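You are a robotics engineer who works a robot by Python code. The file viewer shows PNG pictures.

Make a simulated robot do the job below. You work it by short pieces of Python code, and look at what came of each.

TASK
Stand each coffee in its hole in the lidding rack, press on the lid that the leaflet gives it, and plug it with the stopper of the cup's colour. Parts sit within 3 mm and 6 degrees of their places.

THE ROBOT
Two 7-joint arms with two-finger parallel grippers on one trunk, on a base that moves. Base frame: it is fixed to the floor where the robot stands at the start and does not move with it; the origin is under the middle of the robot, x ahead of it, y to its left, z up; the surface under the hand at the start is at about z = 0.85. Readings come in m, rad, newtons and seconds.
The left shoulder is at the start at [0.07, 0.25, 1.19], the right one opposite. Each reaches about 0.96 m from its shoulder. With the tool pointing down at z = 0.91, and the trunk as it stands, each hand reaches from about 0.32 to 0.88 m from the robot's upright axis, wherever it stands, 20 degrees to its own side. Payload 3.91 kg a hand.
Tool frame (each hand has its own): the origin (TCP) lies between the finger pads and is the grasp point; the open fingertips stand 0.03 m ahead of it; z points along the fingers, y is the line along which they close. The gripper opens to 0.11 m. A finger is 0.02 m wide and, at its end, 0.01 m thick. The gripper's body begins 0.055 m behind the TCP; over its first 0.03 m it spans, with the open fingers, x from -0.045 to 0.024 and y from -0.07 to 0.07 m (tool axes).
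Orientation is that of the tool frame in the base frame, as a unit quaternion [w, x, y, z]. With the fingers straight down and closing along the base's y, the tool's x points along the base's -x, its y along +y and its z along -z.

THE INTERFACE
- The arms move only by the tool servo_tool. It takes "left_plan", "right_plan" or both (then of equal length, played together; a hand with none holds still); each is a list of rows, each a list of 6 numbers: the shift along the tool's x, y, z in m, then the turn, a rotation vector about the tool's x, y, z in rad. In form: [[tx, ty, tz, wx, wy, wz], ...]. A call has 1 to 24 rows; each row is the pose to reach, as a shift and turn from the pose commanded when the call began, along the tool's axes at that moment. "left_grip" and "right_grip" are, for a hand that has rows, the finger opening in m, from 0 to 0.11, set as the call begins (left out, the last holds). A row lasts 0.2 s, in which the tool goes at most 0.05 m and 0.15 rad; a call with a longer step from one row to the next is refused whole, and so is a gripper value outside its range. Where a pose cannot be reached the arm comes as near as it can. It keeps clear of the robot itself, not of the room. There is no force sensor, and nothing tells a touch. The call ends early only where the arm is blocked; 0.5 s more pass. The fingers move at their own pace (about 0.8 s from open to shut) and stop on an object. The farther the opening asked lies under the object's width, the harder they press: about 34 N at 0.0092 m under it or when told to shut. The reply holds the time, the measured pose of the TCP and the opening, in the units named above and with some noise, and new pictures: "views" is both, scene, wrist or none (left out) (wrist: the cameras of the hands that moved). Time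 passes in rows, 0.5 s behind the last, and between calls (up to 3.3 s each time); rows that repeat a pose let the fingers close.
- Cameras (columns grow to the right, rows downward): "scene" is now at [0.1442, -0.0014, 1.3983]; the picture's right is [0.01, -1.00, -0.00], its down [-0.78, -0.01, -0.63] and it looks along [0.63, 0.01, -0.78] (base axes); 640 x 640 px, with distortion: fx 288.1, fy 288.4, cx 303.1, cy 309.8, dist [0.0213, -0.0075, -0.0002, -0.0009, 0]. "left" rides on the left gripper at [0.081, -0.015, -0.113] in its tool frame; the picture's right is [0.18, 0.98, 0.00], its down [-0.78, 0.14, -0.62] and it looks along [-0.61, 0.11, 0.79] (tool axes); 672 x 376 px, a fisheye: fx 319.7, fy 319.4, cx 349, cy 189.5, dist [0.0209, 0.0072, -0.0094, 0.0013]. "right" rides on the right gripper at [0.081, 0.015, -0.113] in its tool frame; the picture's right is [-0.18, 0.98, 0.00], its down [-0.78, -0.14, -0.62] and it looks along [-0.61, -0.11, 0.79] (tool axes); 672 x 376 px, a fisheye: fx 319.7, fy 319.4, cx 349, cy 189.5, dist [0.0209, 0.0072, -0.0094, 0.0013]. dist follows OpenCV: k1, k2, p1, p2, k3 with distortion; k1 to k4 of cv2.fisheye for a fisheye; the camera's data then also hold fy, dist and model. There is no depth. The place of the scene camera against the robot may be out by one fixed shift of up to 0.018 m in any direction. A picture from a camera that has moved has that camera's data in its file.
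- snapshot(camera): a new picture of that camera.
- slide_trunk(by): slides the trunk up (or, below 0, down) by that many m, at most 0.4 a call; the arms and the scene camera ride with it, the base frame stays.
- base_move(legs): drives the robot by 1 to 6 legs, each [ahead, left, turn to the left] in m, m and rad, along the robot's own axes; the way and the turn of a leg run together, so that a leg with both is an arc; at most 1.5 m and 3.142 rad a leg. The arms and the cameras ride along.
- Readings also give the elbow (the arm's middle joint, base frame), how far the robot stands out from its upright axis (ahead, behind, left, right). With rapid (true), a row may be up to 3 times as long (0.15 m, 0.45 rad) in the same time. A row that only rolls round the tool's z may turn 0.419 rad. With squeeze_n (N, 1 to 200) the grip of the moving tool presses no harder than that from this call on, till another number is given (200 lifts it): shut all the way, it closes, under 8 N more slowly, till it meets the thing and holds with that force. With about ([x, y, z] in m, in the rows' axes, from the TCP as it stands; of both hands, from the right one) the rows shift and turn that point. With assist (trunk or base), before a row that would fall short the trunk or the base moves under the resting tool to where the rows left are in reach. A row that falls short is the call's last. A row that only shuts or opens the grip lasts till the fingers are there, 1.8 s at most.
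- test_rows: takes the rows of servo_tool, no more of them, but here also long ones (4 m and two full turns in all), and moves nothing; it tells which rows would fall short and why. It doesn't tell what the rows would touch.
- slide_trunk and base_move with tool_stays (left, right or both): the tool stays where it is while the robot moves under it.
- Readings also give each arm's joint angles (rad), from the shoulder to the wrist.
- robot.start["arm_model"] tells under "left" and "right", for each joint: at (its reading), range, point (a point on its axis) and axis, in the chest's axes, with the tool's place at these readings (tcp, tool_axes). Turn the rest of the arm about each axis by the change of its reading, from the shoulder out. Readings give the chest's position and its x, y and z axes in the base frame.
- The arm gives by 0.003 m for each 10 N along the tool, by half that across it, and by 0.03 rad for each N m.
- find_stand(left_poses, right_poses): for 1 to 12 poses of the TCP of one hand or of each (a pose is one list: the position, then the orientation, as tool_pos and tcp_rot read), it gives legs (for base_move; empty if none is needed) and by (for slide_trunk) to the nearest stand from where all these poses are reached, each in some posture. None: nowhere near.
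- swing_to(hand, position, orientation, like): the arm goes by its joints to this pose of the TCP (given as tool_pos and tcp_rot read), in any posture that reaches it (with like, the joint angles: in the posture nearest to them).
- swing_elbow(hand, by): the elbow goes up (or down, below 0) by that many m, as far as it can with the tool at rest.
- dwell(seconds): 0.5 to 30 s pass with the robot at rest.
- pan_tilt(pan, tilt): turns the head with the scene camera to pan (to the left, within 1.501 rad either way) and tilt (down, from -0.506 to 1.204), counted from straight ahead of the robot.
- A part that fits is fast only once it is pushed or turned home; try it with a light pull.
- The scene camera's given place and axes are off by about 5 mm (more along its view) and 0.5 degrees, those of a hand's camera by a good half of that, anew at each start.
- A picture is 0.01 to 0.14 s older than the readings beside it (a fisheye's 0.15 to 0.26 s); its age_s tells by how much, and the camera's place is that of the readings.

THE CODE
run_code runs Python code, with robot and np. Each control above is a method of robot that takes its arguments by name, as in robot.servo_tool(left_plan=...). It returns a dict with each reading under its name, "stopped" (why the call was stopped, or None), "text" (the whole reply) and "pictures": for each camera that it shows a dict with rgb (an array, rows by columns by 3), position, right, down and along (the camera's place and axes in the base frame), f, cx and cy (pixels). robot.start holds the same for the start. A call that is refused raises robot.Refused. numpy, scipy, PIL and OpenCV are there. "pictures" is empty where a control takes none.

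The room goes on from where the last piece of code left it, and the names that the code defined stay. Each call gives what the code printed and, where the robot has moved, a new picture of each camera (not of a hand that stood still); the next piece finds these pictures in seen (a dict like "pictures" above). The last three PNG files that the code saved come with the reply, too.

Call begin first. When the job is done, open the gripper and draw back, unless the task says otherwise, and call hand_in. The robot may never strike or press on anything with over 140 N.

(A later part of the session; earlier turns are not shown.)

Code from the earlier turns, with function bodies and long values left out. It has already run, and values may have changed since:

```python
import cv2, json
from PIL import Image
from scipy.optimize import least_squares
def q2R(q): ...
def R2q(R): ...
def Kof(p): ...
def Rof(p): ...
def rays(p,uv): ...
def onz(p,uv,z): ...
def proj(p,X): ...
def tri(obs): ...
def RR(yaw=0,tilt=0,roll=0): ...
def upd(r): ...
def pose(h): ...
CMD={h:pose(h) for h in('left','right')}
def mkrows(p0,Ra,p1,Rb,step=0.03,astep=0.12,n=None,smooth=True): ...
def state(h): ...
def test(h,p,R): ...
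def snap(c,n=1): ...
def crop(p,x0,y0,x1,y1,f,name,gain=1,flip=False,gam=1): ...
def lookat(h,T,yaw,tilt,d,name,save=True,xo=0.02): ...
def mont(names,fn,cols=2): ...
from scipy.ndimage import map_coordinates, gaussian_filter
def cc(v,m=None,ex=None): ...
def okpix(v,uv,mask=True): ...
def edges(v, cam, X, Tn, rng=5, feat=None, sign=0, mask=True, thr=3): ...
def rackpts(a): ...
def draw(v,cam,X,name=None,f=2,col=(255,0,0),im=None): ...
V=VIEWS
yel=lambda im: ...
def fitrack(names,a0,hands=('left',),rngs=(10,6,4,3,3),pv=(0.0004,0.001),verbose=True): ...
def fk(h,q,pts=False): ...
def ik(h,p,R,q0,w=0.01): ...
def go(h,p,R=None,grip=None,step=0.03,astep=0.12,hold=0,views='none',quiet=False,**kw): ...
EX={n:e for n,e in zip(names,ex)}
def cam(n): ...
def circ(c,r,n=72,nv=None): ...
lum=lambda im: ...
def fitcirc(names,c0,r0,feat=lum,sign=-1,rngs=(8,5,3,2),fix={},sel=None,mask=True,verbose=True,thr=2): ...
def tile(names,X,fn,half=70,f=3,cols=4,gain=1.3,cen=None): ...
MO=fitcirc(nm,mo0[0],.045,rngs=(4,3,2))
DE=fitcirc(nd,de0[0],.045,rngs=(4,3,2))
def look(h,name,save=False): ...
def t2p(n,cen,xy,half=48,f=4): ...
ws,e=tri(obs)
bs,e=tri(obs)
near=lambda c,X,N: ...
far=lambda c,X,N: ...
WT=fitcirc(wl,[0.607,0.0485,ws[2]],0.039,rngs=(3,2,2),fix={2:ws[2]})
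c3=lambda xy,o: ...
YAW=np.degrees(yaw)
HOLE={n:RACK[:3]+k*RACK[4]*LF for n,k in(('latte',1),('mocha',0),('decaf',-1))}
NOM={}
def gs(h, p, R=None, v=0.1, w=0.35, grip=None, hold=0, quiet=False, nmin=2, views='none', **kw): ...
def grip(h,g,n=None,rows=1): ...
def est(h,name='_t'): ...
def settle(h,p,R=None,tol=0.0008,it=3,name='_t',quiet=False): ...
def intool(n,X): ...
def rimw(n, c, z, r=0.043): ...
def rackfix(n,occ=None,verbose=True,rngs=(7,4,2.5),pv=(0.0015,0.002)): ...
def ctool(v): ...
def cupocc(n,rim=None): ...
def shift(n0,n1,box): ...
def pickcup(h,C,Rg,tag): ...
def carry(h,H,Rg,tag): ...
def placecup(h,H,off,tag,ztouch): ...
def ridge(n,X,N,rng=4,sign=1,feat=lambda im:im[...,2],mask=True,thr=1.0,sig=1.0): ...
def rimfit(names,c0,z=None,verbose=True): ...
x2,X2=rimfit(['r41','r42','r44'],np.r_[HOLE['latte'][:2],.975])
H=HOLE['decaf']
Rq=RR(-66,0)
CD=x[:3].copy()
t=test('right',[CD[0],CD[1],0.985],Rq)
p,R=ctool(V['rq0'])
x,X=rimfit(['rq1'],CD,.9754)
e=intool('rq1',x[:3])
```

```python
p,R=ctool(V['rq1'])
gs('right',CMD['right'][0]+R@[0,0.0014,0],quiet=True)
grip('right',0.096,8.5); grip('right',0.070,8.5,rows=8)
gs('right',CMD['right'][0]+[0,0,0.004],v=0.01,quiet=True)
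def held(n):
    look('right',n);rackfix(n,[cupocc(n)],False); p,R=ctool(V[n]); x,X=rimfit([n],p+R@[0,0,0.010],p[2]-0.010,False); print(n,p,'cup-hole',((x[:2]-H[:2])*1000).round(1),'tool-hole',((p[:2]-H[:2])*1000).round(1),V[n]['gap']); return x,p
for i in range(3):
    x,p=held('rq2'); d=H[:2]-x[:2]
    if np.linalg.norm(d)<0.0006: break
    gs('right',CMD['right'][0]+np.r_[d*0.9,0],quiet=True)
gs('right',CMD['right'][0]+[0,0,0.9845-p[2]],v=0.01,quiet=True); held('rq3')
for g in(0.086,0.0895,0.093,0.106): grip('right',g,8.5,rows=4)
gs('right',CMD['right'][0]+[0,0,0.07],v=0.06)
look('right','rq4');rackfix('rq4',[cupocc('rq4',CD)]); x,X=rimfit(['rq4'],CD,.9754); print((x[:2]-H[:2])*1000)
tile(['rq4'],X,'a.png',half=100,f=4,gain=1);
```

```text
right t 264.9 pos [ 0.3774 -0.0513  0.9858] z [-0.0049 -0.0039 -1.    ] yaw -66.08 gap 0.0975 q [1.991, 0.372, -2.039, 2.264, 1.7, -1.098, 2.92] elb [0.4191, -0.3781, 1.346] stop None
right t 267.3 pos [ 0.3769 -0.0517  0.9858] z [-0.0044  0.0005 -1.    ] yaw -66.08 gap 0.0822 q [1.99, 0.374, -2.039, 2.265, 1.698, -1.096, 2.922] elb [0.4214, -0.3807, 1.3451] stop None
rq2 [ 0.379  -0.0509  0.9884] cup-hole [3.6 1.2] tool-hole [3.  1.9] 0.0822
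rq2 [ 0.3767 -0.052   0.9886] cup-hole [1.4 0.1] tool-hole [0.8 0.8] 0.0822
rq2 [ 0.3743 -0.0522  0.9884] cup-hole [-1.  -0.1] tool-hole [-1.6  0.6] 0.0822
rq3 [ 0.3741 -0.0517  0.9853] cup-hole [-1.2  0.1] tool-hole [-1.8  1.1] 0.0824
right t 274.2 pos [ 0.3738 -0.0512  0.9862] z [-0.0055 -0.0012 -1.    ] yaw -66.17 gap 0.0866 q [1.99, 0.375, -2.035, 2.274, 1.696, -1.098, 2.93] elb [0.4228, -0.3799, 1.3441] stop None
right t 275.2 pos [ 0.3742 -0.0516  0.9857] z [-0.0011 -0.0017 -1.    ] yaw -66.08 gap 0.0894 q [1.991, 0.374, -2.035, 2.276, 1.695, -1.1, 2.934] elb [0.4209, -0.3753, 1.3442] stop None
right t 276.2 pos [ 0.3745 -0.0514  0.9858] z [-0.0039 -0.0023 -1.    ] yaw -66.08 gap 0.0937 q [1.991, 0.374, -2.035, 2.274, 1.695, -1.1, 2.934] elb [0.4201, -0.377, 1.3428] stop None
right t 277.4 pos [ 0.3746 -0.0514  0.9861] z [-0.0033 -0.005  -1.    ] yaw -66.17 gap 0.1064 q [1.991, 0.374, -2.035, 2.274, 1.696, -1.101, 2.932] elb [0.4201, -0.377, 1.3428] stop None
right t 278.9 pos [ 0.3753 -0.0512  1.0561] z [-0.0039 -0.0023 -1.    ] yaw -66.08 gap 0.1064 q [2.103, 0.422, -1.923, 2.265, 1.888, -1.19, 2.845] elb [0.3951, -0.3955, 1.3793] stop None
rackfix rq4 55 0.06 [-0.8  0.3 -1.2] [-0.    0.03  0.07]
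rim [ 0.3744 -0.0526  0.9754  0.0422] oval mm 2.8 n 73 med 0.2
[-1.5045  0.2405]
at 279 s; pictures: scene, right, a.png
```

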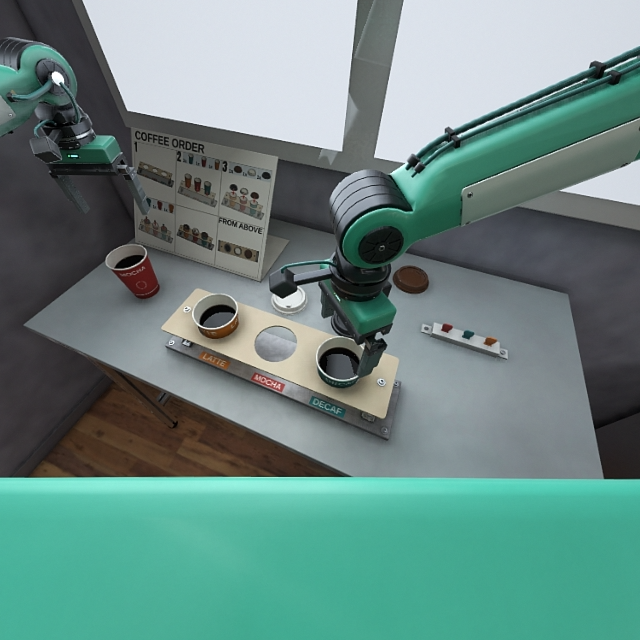

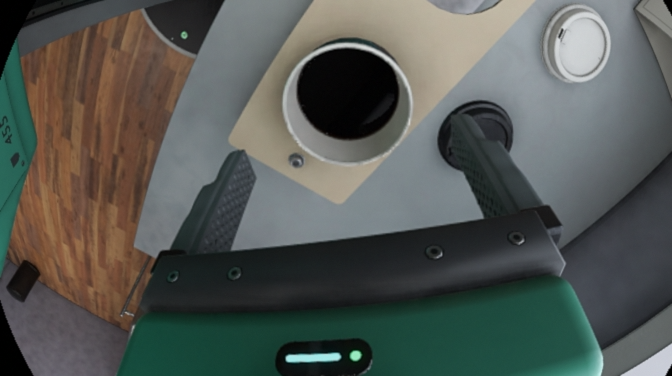

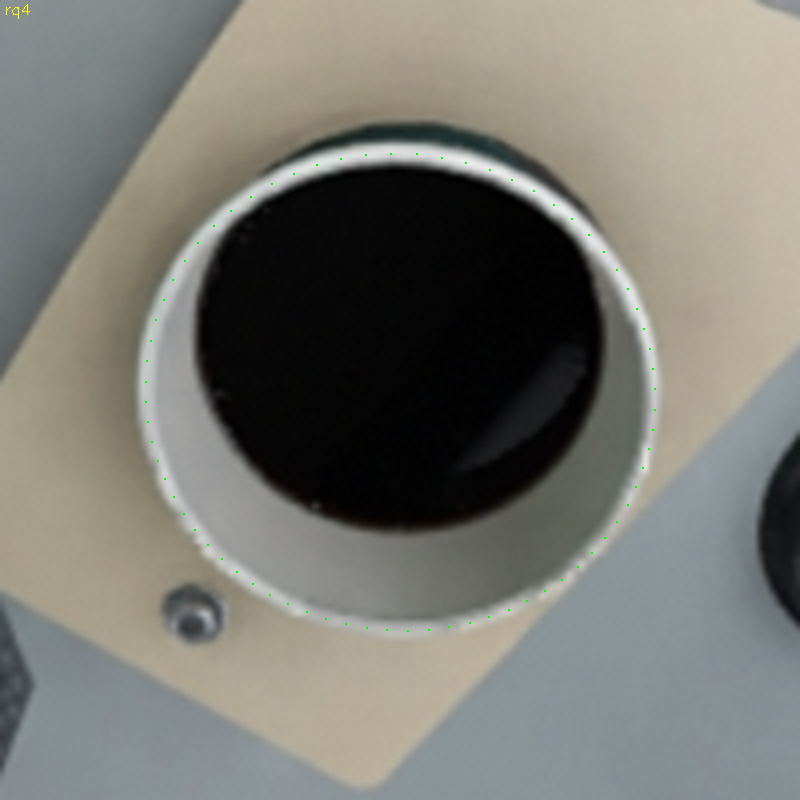

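```python
print(x[4:]*1000)
gs('right',[0.55,-0.28,1.08],RR(-23,0),v=0.14,w=0.45)
Rm=RR(-23,0)
gs('left',[MO[0],MO[1],1.03],Rm,v=0.08,w=0.4)
look('left','l14')
x=fitcirc(['l14'],MO[:3],.0443,fix={2:.9625},rngs=(8,4,2));print(intool('l14',x[:3]))
draw(V['l14'],cam('l14'),circ(x[:3],x[3])[0],'b.png');
```

```text
[-0.3789 -0.5761]
right t 282.4 pos [ 0.549  -0.28    1.0776] z [ 0.  0. -1.] yaw -22.96 gap 0.1064 q [2.047, 0.923, -1.993, 1.904, 1.824, -1.449, 1.306] elb [0.2993, -0.5559, 1.3117] stop None
STOPPED time_s: 284.7
left_tool_pos: [0.6413, 0.4168, 1.0384]
left_tcp_rot: [-0.001, 0.178, 0.984, 0.0]
left_finger_gap: 0.1102
left_joint angles: [1.613, 0.998, -1.553, 1.496, -1.555, 1.623, -3.002]
left_elbow: [0.3048, 0.5772, 1.208]
left hand out of reach, approached as far as the arm can: row 6 (row 6: joint 7 at its end (1 is at the shoulder); short by 0.007 m and 0.035 rad)
right_tool_pos: [0.549, -0.28, 1.0772]
right_tcp_rot: [0.0, 0.199, 0.98, 0.001]
right_finger_gap: 0.1064
right_joint angles: [2.044, 0.923, -1.993, 1.904, 1.822, -1.445, 1.307]
right_elbow: [0.3007, -0.558, 1.3101]
left joints allow a turn about the tool's z of: [0.0, -5.934]
trunk travel left (down, up): [-0.633, 0.307]
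robot x, y, heading: [-0.0015, 0.005, -0.005]
stands out: [0.695, 0.29, 0.646, 0.64]
chest position: [0.0056, 0.0, 1.2003]
chest axes: [[1.0, 0.0, -0.0039], [0.0, 1.0, -0.0003], [0.0039, 0.0003, 1.0]]
head pan, tilt: [0.002, 0.888]
Traceback (most recent call last):
  File "code49", line 5, in <module>
    gs('left',[MO[0],MO[1],1.03],Rm,v=0.08,w=0.4)
    ~~^^^^^^^^^^^^^^^^^^^^^^^^^^^^^^^^^^^^^^^^^^^
  File "code24", line 28, in gs
    print('STOPPED',r['text']); CMD[h]=pose(h); raise RuntimeError('stopped')
                                                ^^^^^^^^^^^^^^^^^^^^^^^^^^^^^
RuntimeError: stopped
at 285 s; pictures: scene, right, left
```

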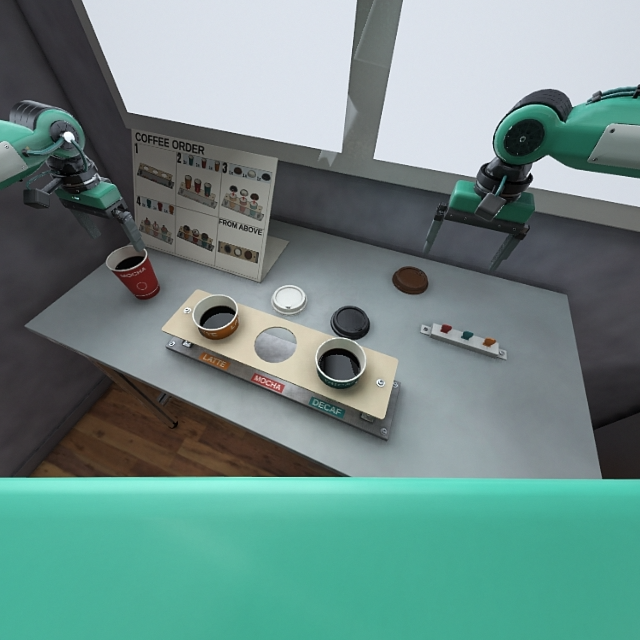

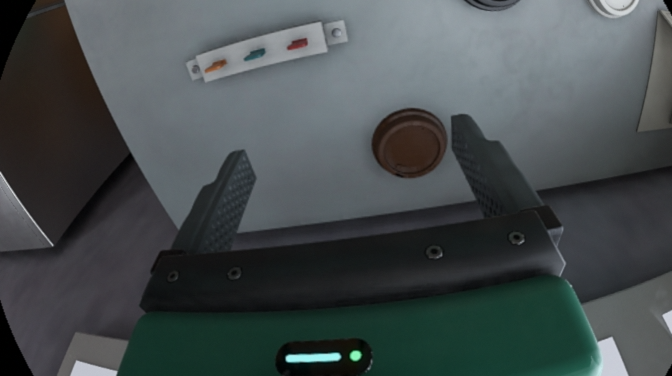

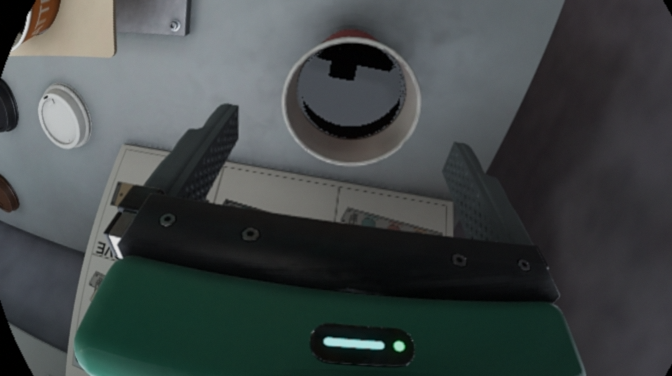

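```python
Rm=RR(22,0)
gs('left',[MO[0],MO[1],1.03],Rm,v=0.08,w=0.4)
settle('left',[MO[0],MO[1],1.02],Rm,it=1,name='l14')
x=fitcirc(['l14'],MO[:3],.0443,fix={2:.9625},rngs=(8,4,2));print(intool('l14',x[:3]))
MO[:2]=x[:2]
eM=pickcup('left',MO,Rm,'lm')
```

```text
left t 286.9 pos [0.6446 0.4226 1.0281] z [ 0.0047 -0.0032 -1.    ] yaw 21.68 gap 0.1102 q [1.585, 1.0, -1.536, 1.482, -1.567, 1.607, -2.281] elb [0.3018, 0.5765, 1.2037] stop None
settled left [0.6426 0.4186 1.0202] err mm [ 1.   0.8 -0.2] rot [ 0.34 -0.08  0.25] gap 0.1102
[0.6422 0.42   0.9625 0.0446] [('l14', 72, 0.25)]
[-0.0002  0.0012  0.0584]
left t 288.9 pos [0.6429 0.4188 1.0185] z [ 0.0032  0.0047 -1.    ] yaw 22.26 gap 0.1102 q [1.571, 0.998, -1.543, 1.492, -1.58, 1.597, -2.26] elb [0.3032, 0.5776, 1.2037] stop None
settled left [0.6431 0.4196 1.0041] err mm [-0.9  0.4  0.9] rot [-0.13  0.23 -0.36] gap 0.1102
[0.6436 0.4194 0.9625 0.0448] [('lma', 70, 0.38)]
[-0.0008 -0.0003  0.0422]
[0.6419 0.4196 0.9625 0.044 ] [('lmb', 47, 0.5)]
[0.002  0.0007 0.007 ]
left t 293.3 pos [0.6452 0.4191 0.9695] z [-0.0098 -0.0019 -0.9999] yaw 21.68 gap 0.0979 q [1.524, 0.991, -1.595, 1.471, -1.585, 1.508, -2.281] elb [0.3072, 0.5748, 1.187] stop None
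left t 296.1 pos [0.6444 0.419  0.9695] z [-0.002  -0.0004 -1.    ] yaw 21.68 gap 0.0831 q [1.524, 0.997, -1.593, 1.482, -1.592, 1.503, -2.278] elb [0.3019, 0.5729, 1.1859] stop None
left t 297.6 pos [0.6429 0.4207 0.9785] z [-0.002  -0.0004 -1.    ] yaw 21.68 gap 0.0831 q [1.536, 0.998, -1.587, 1.485, -1.585, 1.52, -2.276] elb [0.303, 0.5764, 1.1899] stop None
slip [-0.0128  0.0294]
at 299 s; pictures: scene, left, a.png
```

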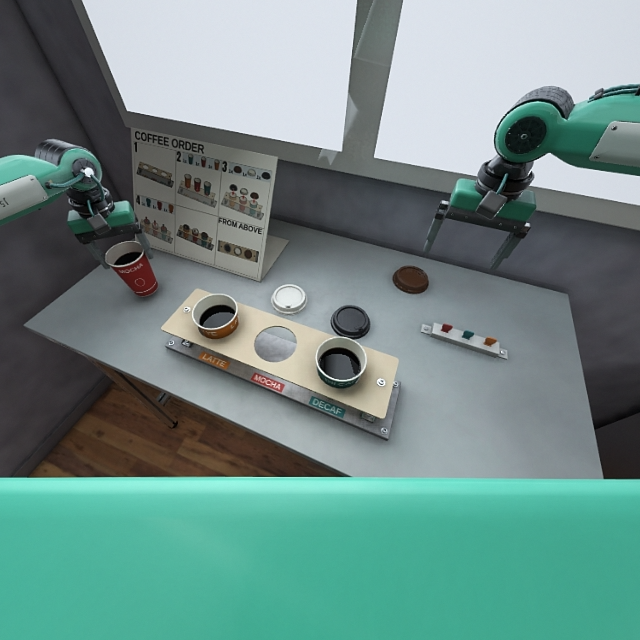

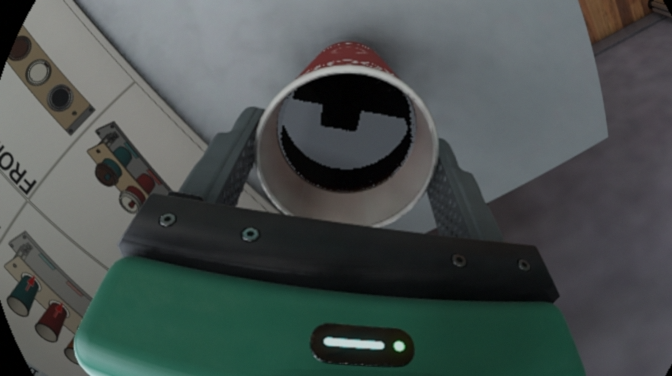

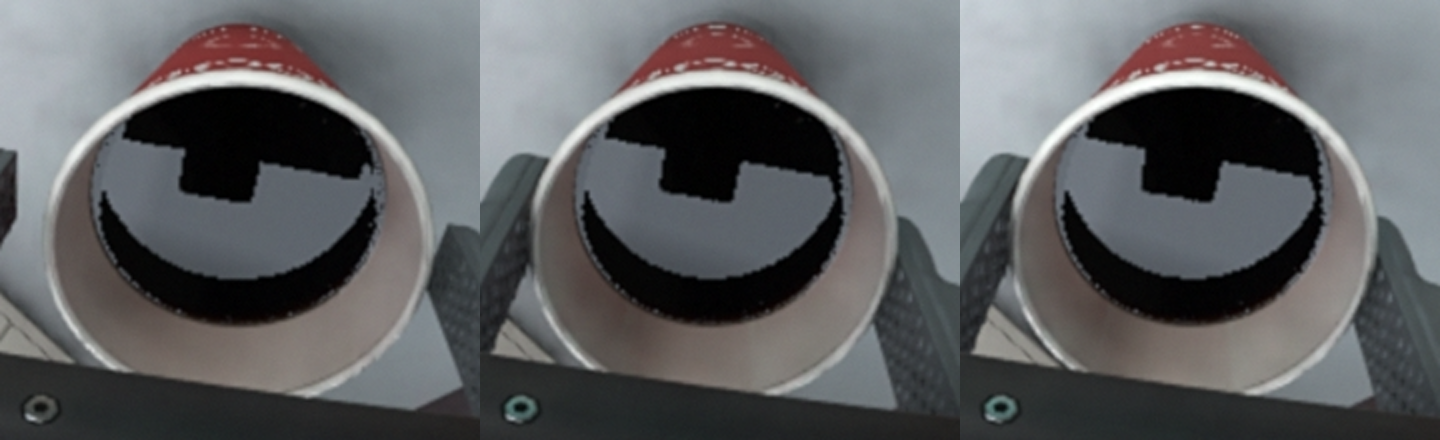

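```python
H=HOLE['mocha'];h='left';tag='lm'
gs(h,[CMD[h][0][0],CMD[h][0][1],1.13],v=0.06,quiet=True)
t=test(h,[H[0],H[1],1.13],Rm); assert 'every row' in t['text']
gs(h,[H[0],H[1],1.13],Rm,v=0.11,w=0.3)
gs(h,[H[0],H[1],1.085],Rm,v=0.05)
others=lambda n:[cupocc(n,np.r_[HOLE[k][:2],.975]) for k in('latte','decaf')]
look(h,tag+'e'); rackfix(tag+'e',[cupocc(tag+'e')]+others(tag+'e')); print('slip',shift(tag+'c',tag+'e',(310,65,390,90)))
Image.fromarray(np.hstack([crop(V[tag+n],230,20,470,250,2,None,1.2) for n in 'ce'])).save('a.png')
```

```text
every row is in reach
left t 306.8 pos [0.4254 0.0657 1.1276] z [-0.002  -0.0004 -1.    ] yaw 21.68 gap 0.0831 q [1.819, 0.534, -1.473, 2.115, -1.276, 1.646, -1.161] elb [0.4133, 0.4348, 1.2853] stop None
left t 308.3 pos [0.426  0.0677 1.0821] z [-0.002  -0.0004 -1.    ] yaw 21.68 gap 0.0831 q [1.747, 0.541, -1.525, 2.15, -1.374, 1.6, -1.148] elb [0.4187, 0.4391, 1.2573] stop None
rackfix lme 47 0.13 [ 0.  -0.1 -1.2] [ 0.02  0.02 -0.03]
slip [0.2041 0.512 ]
at 309 s; pictures: scene, left, a.png
```

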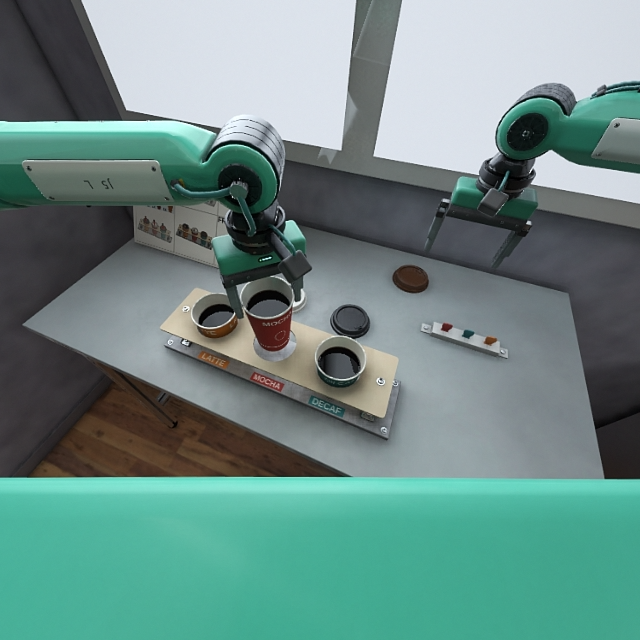

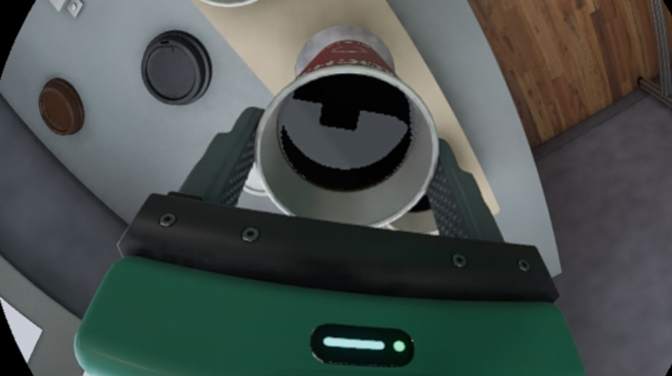

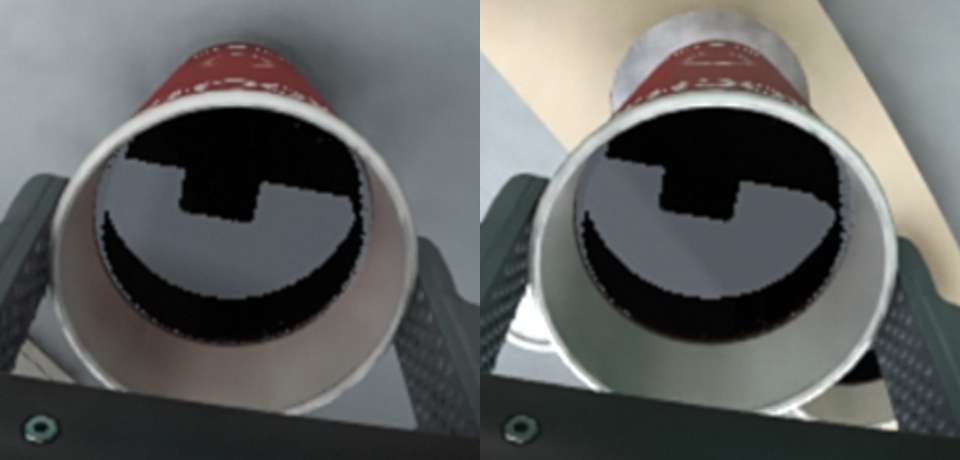

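```python
PLACED={'latte':np.r_[HOLE['latte'][:2],.9754],'decaf':np.r_[HOLE['decaf'][:2],.9754]}
_rackfix=rackfix
def rackfix(n,occ=None,verbose=True,**k):
    oc=list(occ or [])
    for c in PLACED.values():
        oc.append(proj(cam(n),np.vstack([circ(c,0.048)[0],circ(c+[0,0,0.016],0.042)[0],circ(c-[0,0,0.037],0.039)[0]])))
    return _rackfix(n,oc,verbose,**k)
def placecup2(h,H,off,tag,ztouch):
    off=np.array(off)
    p,R=ctool(V[tag+'e']); d=H-(p+R@off); d[2]=1.01-p[2]
    gs(h,CMD[h][0]+d,v=0.04,quiet=True)
    n=tag+'f'; look(h,n);rackfix(n,[cupocc(n)]); p,R=ctool(V[n]); e=p+R@off-H; print(e[:2]*1000)
    assert np.hypot(*e[:2])<0.004
    d=-e*0.8; d[2]=ztouch+0.004-p[2]
    gs(h,CMD[h][0]+d,v=0.025,quiet=True)
    for i in range(7):
        n=tag+'g%d'%i; look(h,n); rackfix(n,[cupocc(n)],False); p,R=ctool(V[n]); sh=shift(tag+'f',n,(310,66,390,86))
        print(i,(p+R@off-H)[:2]*1000,p[2].round(4),V[n]['tp'][2],CMD[h][0][2].round(4),sh.round(2))
        if abs(sh[1])>0.6 and p[2]<ztouch+0.001 or p[2]<ztouch-0.002: break
        d=H-(p+R@off); d[:2]*=0.5; d[2]=-0.002
        gs(h,CMD[h][0]+d,v=0.02,quiet=True)
    else: raise RuntimeError('no touch')
    grip(h,0.092,9,rows=3); grip(h,0.104,9,rows=2)
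    gs(h,CMD[h][0]+[0,0,0.07],v=0.06)
placecup2('left',HOLE['mocha'],[0.0018,0.0003,0.007],'lm',0.9815)
PLACED['mocha']=np.r_[HOLE['mocha'][:2],.9754]
look('left','l15');rackfix('l15')
gs('left',[0.43,0.06,1.12],RR(-23,-8),v=0.1,w=0.45)
look('left','l16');rackfix('l16')
for k in PLACED:
    x,X=rimfit(['l15','l16'] if k=='mocha' else ['l16'],PLACED[k],.9754); print(k,(x[:2]-HOLE[k][:2])*1000)
```

```text
rackfix lmf 34 0.12 [-0.8 -0.1 -0.1] [ 0.03  0.04 -0.1 ]
[ 0.6509 -0.2001]
0 [ 0.9403 -0.1494] 0.9853 0.9857 0.9877 [ 0.09 -0.03]
1 [1.8644 2.1342] 0.9838 0.9824 0.9857 [ 0.07 -0.05]
2 [0.446  2.5551] 0.9818 0.9822 0.9837 [-0.03 -0.24]
3 [-1.265  -2.5638] 0.9815 0.9808 0.9817 [-0.14  0.41]
4 [-1.1221 -1.9719] 0.979 0.9785 0.9797 [-0.43  2.55]
left t 319.5 pos [0.426  0.0634 0.9766] z [ 0.0023 -0.0016 -1.    ] yaw 21.9 gap 0.0919 q [1.6, 0.525, -1.67, 2.162, -1.606, 1.485, -1.122] elb [0.426, 0.4326, 1.1962] stop None
left t 320.3 pos [0.4262 0.0638 0.9769] z [ 0.0023 -0.0016 -1.    ] yaw 21.9 gap 0.1039 q [1.6, 0.525, -1.669, 2.162, -1.604, 1.487, -1.122] elb [0.4258, 0.4338, 1.2011] stop None
left t 321.9 pos [0.4257 0.0629 1.0492] z [ 0.0023 -0.0016 -1.    ] yaw 21.9 gap 0.1039 q [1.7, 0.529, -1.573, 2.154, -1.45, 1.56, -1.134] elb [0.4256, 0.4333, 1.2436] stop None
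rackfix l15 36 0.11 [ 2.5  5.  -0.7] [-0.02  0.    0.03]
left t 324.7 pos [0.4297 0.0633 1.1182] z [-0.1204  0.0489 -0.9915] yaw -23.0 gap 0.1039 q [1.747, 0.489, -1.433, 2.028, -1.213, 1.745, -1.96] elb [0.4288, 0.4195, 1.256] stop None
rackfix l16 86 0.06 [0.8 0.4 0.2] [ 0.03  0.01 -0.13]
rim [0.4761 0.1815 0.9754 0.0421] oval mm 3.1 n 59 med 0.07
latte [ 0.0132 -0.8964]
rim [ 0.3741 -0.0528  0.9754  0.0419] oval mm 3.3 n 62 med 0.1
decaf [-1.8531 -0.0094]
rim [0.4271 0.0655 0.9754 0.0445] oval mm 5.7 n 94 med 0.29
mocha [1.0694 0.7386]
at 325 s; pictures: scene, left
```

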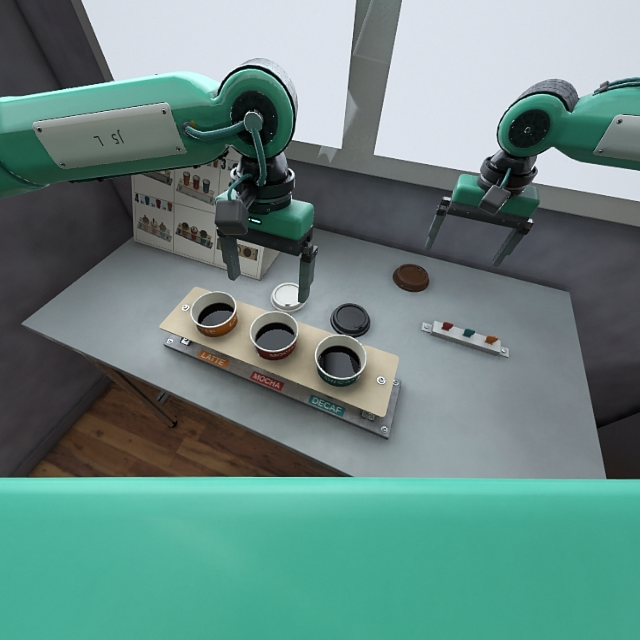

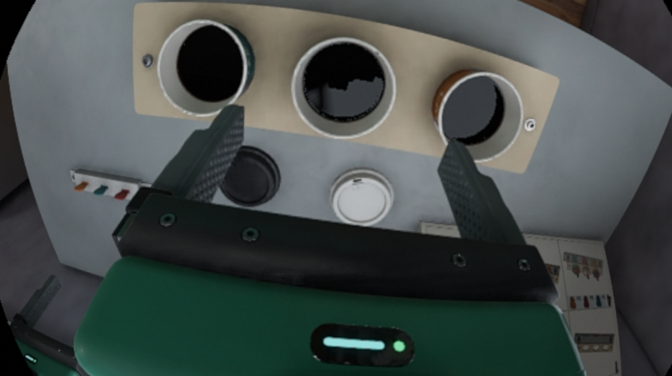

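```python
EX.pop('l15')
for ns in(['l16'],['l15']):
    x,X=rimfit(ns,PLACED['mocha'],.9754); print(ns,(x[:2]-HOLE['mocha'][:2])*1000)
# lids
bl2=['l6','l8','r3','r9','r5','l12','r44','r41']
BK=fitcirc(bl2,[0.5385,-0.1015,0.8495],0.047,sign=1,rngs=(3,2,2),sel=near,fix={2:0.8495})
print('black slot',bs,'ang',np.degrees(np.arctan2(*(bs-BK[:3])[[1,0]])),np.linalg.norm((bs-BK[:3])[:2]))
print('white slot',ws,'ang',np.degrees(np.arctan2(*(ws-WT[:3])[[1,0]])),np.linalg.norm((ws-WT[:3])[:2]))
c=onz(cam('r14'),[(336,55),(319,102)],.8694);print(c,np.degrees(np.arctan2(*(c[1]-c[0])[[1,0]])), 'front',YAW+180)
crop(V['r14'],260,0,410,120,8,'a.png',1.8);
```

```text
rim [0.4258 0.0627 0.9754 0.0427] oval mm 0.6 n 73 med 0.09
['l16'] [-0.191  -2.1241]
rim [0.4263 0.0637 0.9754 0.0427] oval mm 0.2 n 73 med 0.14
['l15'] [ 0.2562 -1.1333]
[ 0.539  -0.1018  0.8495  0.0469] [('l6', 29, 0.08), ('l8', 26, 0.09), ('r3', 28, 0.12), ('r9', 18, 0.1), ('r5', 29, 0.44), ('l12', 30, 0.3), ('r44', 29, 0.18), ('r41', 31, 0.15)]
black slot [ 0.506  -0.1191  0.8691] ang -152.26885450534732 0.03727476058787541
white slot [0.5706 0.0482 0.8694] ang 178.14810318766908 0.036524888918931166
[[ 0.6788 -0.2758  0.8694]
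 [ 0.7017 -0.3071  0.8694]] -53.90029169184125 front 156.92971420698146
at 325 s; pictures: a.png
```

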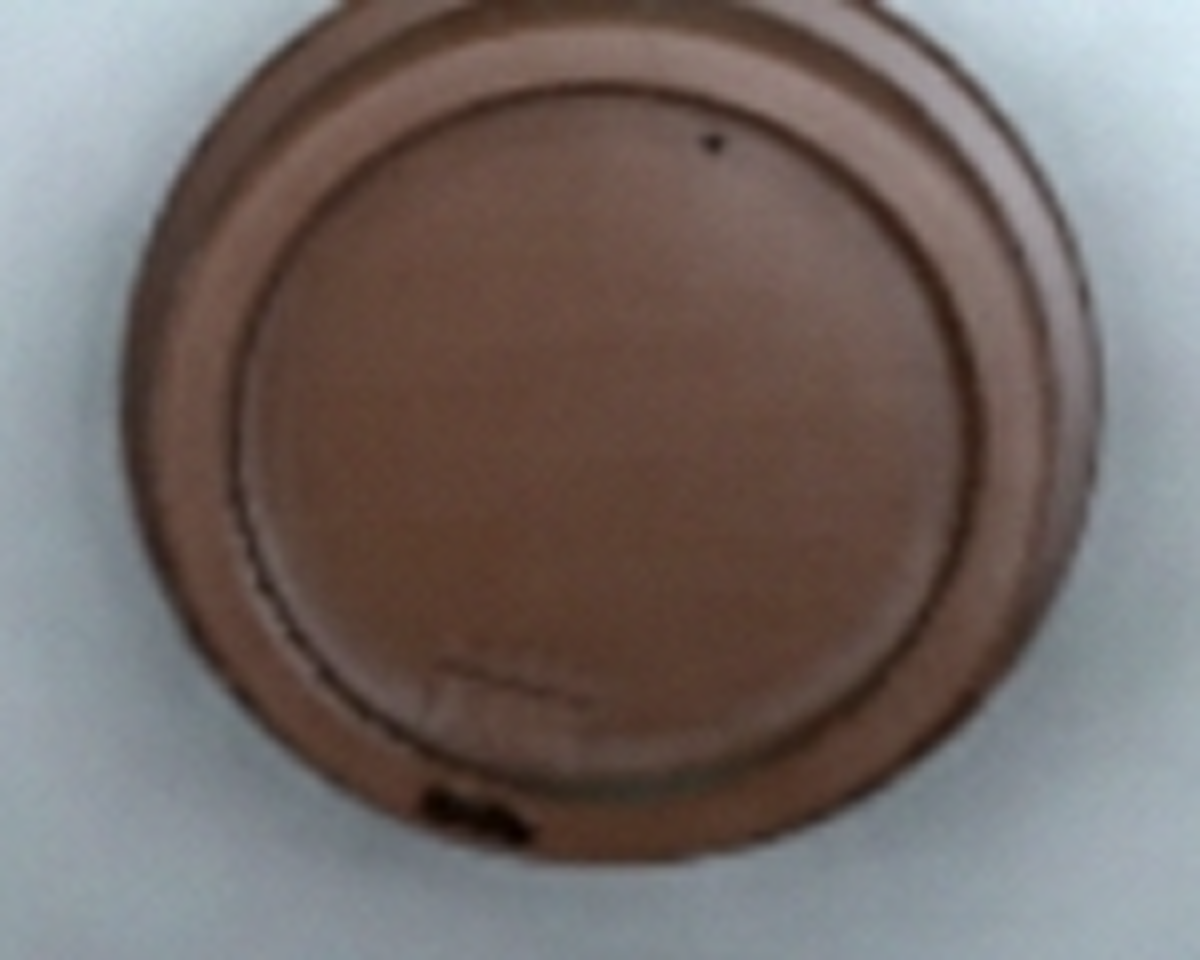

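```python
wl2=['l3','l6','l10','l12','r12','r11','l1','l2','l4','r39','l16']
for r0,z0,sg in((0.046,0.856,-1),(0.042,0.857,1)):
    x=fitcirc(wl2,[WT[0],WT[1],z0],r0,sign=sg,rngs=(2,1.5,1.5),sel=near,fix={0:WT[0],1:WT[1]})
bl3=['l6','l8','r3','r9','r5','l12','r44','r41','r39','r1','r15']
for r0,z0,sg in((0.046,0.856,-1),(0.042,0.857,1),(0.040,0.869,-1)):
    x=fitcirc(bl3,[BK[0],BK[1],z0],r0,sign=sg,rngs=(2,1.5,1.5),sel=near,fix={0:BK[0],1:BK[1]},thr=1)
Image.fromarray(np.hstack([crop(V['l14'],0,60,130,190,5,None,1.3),crop(V['r39'],30,40,160,170,5,None,2.2)])).save('a.png')
```

```text
[0.6071 0.047  0.8566 0.0454] [('l3', 23, 0.54), ('l6', 30, 0.14), ('l10', 18, 0.13), ('l12', 29, 0.19), ('r12', 28, 0.15), ('r11', 30, 0.28), ('l1', 29, 0.21), ('l2', 30, 0.17), ('l4', 30, 0.33), ('r39', 16, 0.51), ('l16', 30, 0.21)]
[0.6071 0.047  0.8584 0.042 ] [('l3', 24, 0.64), ('l6', 30, 0.16), ('l10', 19, 0.08), ('l12', 29, 0.18), ('r12', 28, 0.23), ('r11', 30, 0.29), ('l1', 29, 0.31), ('l2', 30, 0.25), ('l4', 30, 0.41), ('r39', 16, 0.32), ('l16', 30, 0.26)]
[ 0.539  -0.1018  0.8541  0.0446] [('l6', 29, 0.15), ('l8', 31, 0.18), ('r3', 25, 0.18), ('r9', 19, 0.13), ('r5', 29, 0.56), ('l12', 29, 0.32), ('r44', 29, 0.18), ('r41', 25, 0.35), ('r39', 4, 0.05), ('r1', 31, 0.33), ('r15', 6, 0.78)]
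[ 0.539  -0.1018  0.8558  0.0415] [('l6', 29, 0.17), ('l8', 31, 0.13), ('r3', 26, 0.09), ('r9', 21, 0.09), ('r5', 29, 0.63), ('l12', 30, 0.39), ('r44', 30, 0.15), ('r41', 30, 0.16), ('r39', 21, 0.68), ('r1', 31, 0.36), ('r15', 6, 0.8)]
[ 0.539  -0.1018  0.8673  0.0393] [('l6', 29, 0.38), ('l8', 31, 0.49), ('r3', 29, 0.17), ('r9', 24, 0.54), ('r5', 29, 0.68), ('l12', 30, 0.32), ('r44', 29, 0.18), ('r41', 28, 0.3), ('r39', 29, 0.82), ('r1', 31, 0.61), ('r15', 9, 1.15)]
at 325 s; pictures: a.png
```

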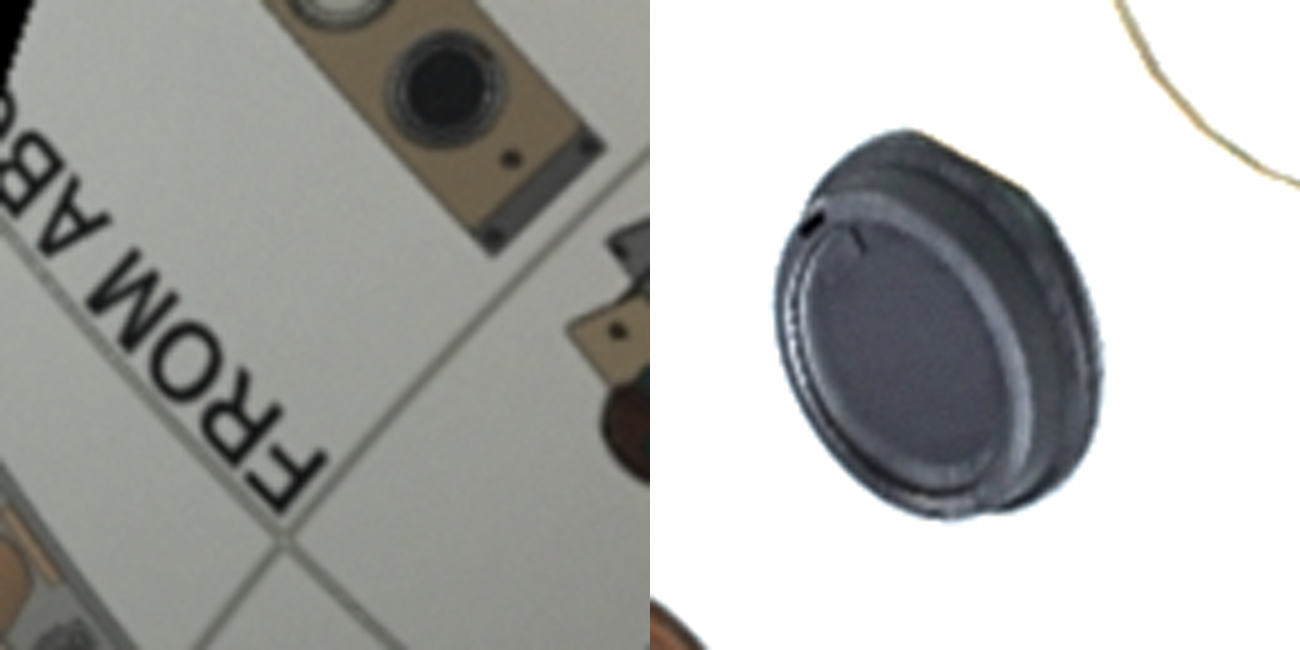

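```python
def tcam(h):
    v=[w for w in V.values() if w['h']==h][0]; t,Rm=NOM[h]
    q=dict(v); q['position']=t.copy(); q['right'],q['down'],q['along']=Rm.T
    return cc(q)
def fingers(g):
    return np.array([[x,s*g/2,z] for s in(-1,1) for x in(-.01,.01) for z in np.arange(-0.02,0.0301,0.005)]+[[x,s*g/2,0.03] for s in(-1,1) for x in np.linspace(-.01,.01,5)])
ims=[]
for n in('r15','l3'):
    im=draw(V[n],tcam(V[n]['h']),fingers(V[n]['gap']),None,f=6)
    ims.append(np.hstack([im[80*6:220*6,170*6:290*6],im[80*6:220*6,420*6:540*6]]))
Image.fromarray(np.clip(np.vstack(ims)*1.5,0,255).astype(np.uint8)).save('a.png')
```

```text
at 325 s; pictures: a.png
```

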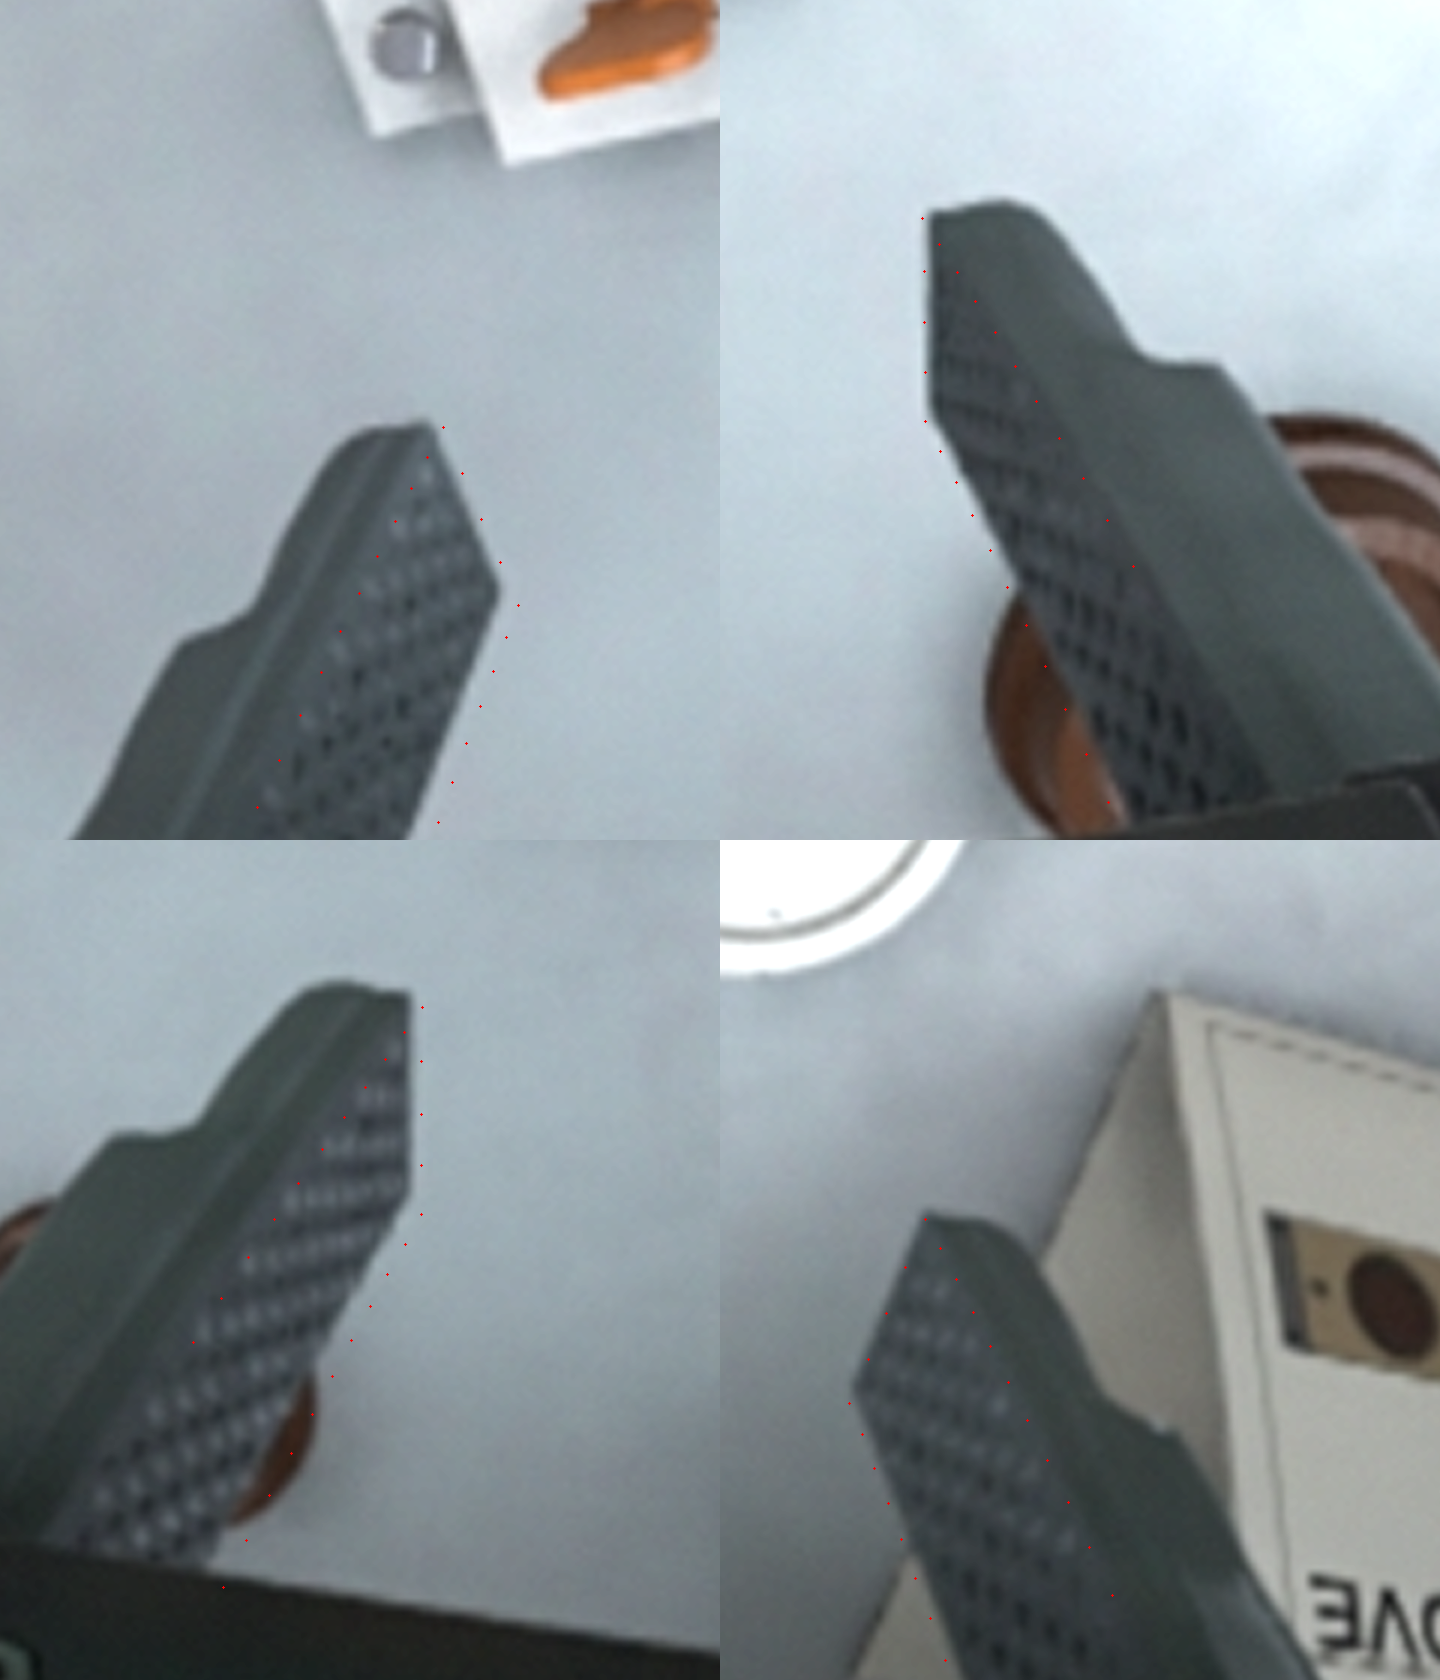

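```python
def rectify(n,c,z,half=0.055,res=0.00025,ang=0):
    # top view about c at height z; image right = +u (ang-90), image down = direction ang
    k=np.arange(-half,half,res)+res/2; a=np.radians(ang); dn=np.array([np.cos(a),np.sin(a),0]); rt=np.array([-np.sin(a),np.cos(a),0])
    X=np.r_[c[:2],z]+k[None,:,None]*rt+k[:,None,None]*dn
    u=proj(cam(n),X.reshape(-1,3)).reshape(len(k),len(k),2).astype(np.float32)
    return cv2.remap(V[n]['rgb'],u[...,0],u[...,1],cv2.INTER_CUBIC),X
def slotfind(n,c,z,ang,span=25):
    best=None; cm=cam(n); F=gaussian_filter(V[n]['rgb'].mean(2),0.5)
    A=np.radians(ang+np.arange(-span,span,0.2)); Rr=np.arange(0.0350,0.0381,0.0002)
    def samp(a,r,tt,rr):
        e=np.stack([np.cos(a),np.sin(a),0*a],-1); t=np.stack([-np.sin(a),np.cos(a),0*a],-1)
        X=np.r_[c[:2],z]+e[:,None,None,:]*(r[None,:,None,None]+rr[None,None,:,None])+t[:,None,None,:]*tt[None,None,:,None]
        u=proj(cm,X.reshape(-1,3)); return map_coordinates(F,[u[:,1],u[:,0]],order=1,mode='nearest').reshape(X.shape[:3]).mean(2)
    tt,rr=np.meshgrid(np.linspace(-.005,.005,11),[-.0008,0,.0008]); ins=samp(A,Rr,tt.ravel(),rr.ravel())
    tt,rr=np.meshgrid([-.008,-.007,-.006,.006,.007,.008],[-.0008,0,.0008]); out=samp(A,Rr,tt.ravel(),rr.ravel())
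    S=(out-ins); i,j=np.unravel_index(S.argmax(),S.shape)
    return np.degrees(A[i]),Rr[j],S[i,j]
def lidfit(names,col,c0,ang,z=None,rngs=(5,3,2),verbose=True,span=25):
    x=np.r_[c0[:3],0.0398]
    if z is not None: x[2]=z
    for rng in rngs:
        X,N=circ(x[:3],x[3]); E={}
        for n in names:
            cm=cam(n); nr=((cm['position']-X)*N).sum(1); o=[]
            for sg,k in((-1,nr>0.01),(-1 if col=='white' else 1,nr<-0.045)):
                if k.any():
                    I,u,nn=edges(V[n],cm,X[k],N[k],rng,lum,sg,True,0.7); o.append((np.where(k)[0][I],u,nn))
            E[n]=[np.concatenate(q) for q in zip(*o)]
        def res(y):
            X,_=circ(y[:3],y[3]); return np.concatenate([((proj(cam(n),X[E[n][0]])-E[n][1])*E[n][2]).sum(1) for n in names]+[[(y[3]-.0398)*3e3]]+([[(y[2]-z)*1e5]] if z is not None else []))
        so=least_squares(res,x,loss='cauchy',f_scale=.6 if rng<5 else 1.5,x_scale=1e-3);x=so.x
    sl=[slotfind(n,x,x[2],ang,span) for n in names]
    if verbose: print('lid',x,'n',len(so.fun),'med',np.median(abs(so.fun)).round(2),'slot',np.round(sl,4).tolist())
    return x,np.mean([s_[0] for s_ in sl])
def lidpts(x,ang):
    a=np.radians(ang); e=np.array([np.cos(a),np.sin(a),0]); t=np.array([-np.sin(a),np.cos(a),0])
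    return np.vstack([circ(x[:3],x[3])[0],circ(x[:3]-[0,0,0.0195],0.0469)[0]]+[x[:3]+e*(.0365+j*.0014)+t*i*.0055 for i in(-1,1) for j in(-1,1)])
ZL=0.869
gs('left',[WT[0],WT[1],1.06],RR(-2,0),v=0.12,w=0.4,grip=0.104)
gs('left',[WT[0],WT[1],0.93],v=0.07)
look('left','lw0')
x,an=lidfit(['lw0'],'white',WT,178,ZL);print(intool('lw0',x[:3]))
tile(['lw0'],lidpts(x,an),'a.png',half=100,f=4,gain=1);
```

```text
left t 327.4 pos [0.6068 0.0487 1.0574] z [ 0.008  -0.0001 -1.    ] yaw -1.83 gap 0.1039 q [1.662, 0.393, -1.543, 1.58, -1.494, 1.628, -1.984] elb [0.4456, 0.3823, 1.2245] stop None
left t 329.7 pos [0.6057 0.0483 0.9288] z [ 0.002  0.002 -1.   ] yaw -2.06 gap 0.1039 q [1.496, 0.389, -1.655, 1.576, -1.649, 1.457, -1.984] elb [0.4459, 0.3843, 1.1646] stop None
lid [0.6073 0.0479 0.869  0.04  ] n 56 med 0.12 slot [[178.2, 0.0366, 115.6995]]
[-0.0017 -0.0006  0.0609]
at 330 s; pictures: scene, left, a.png
```

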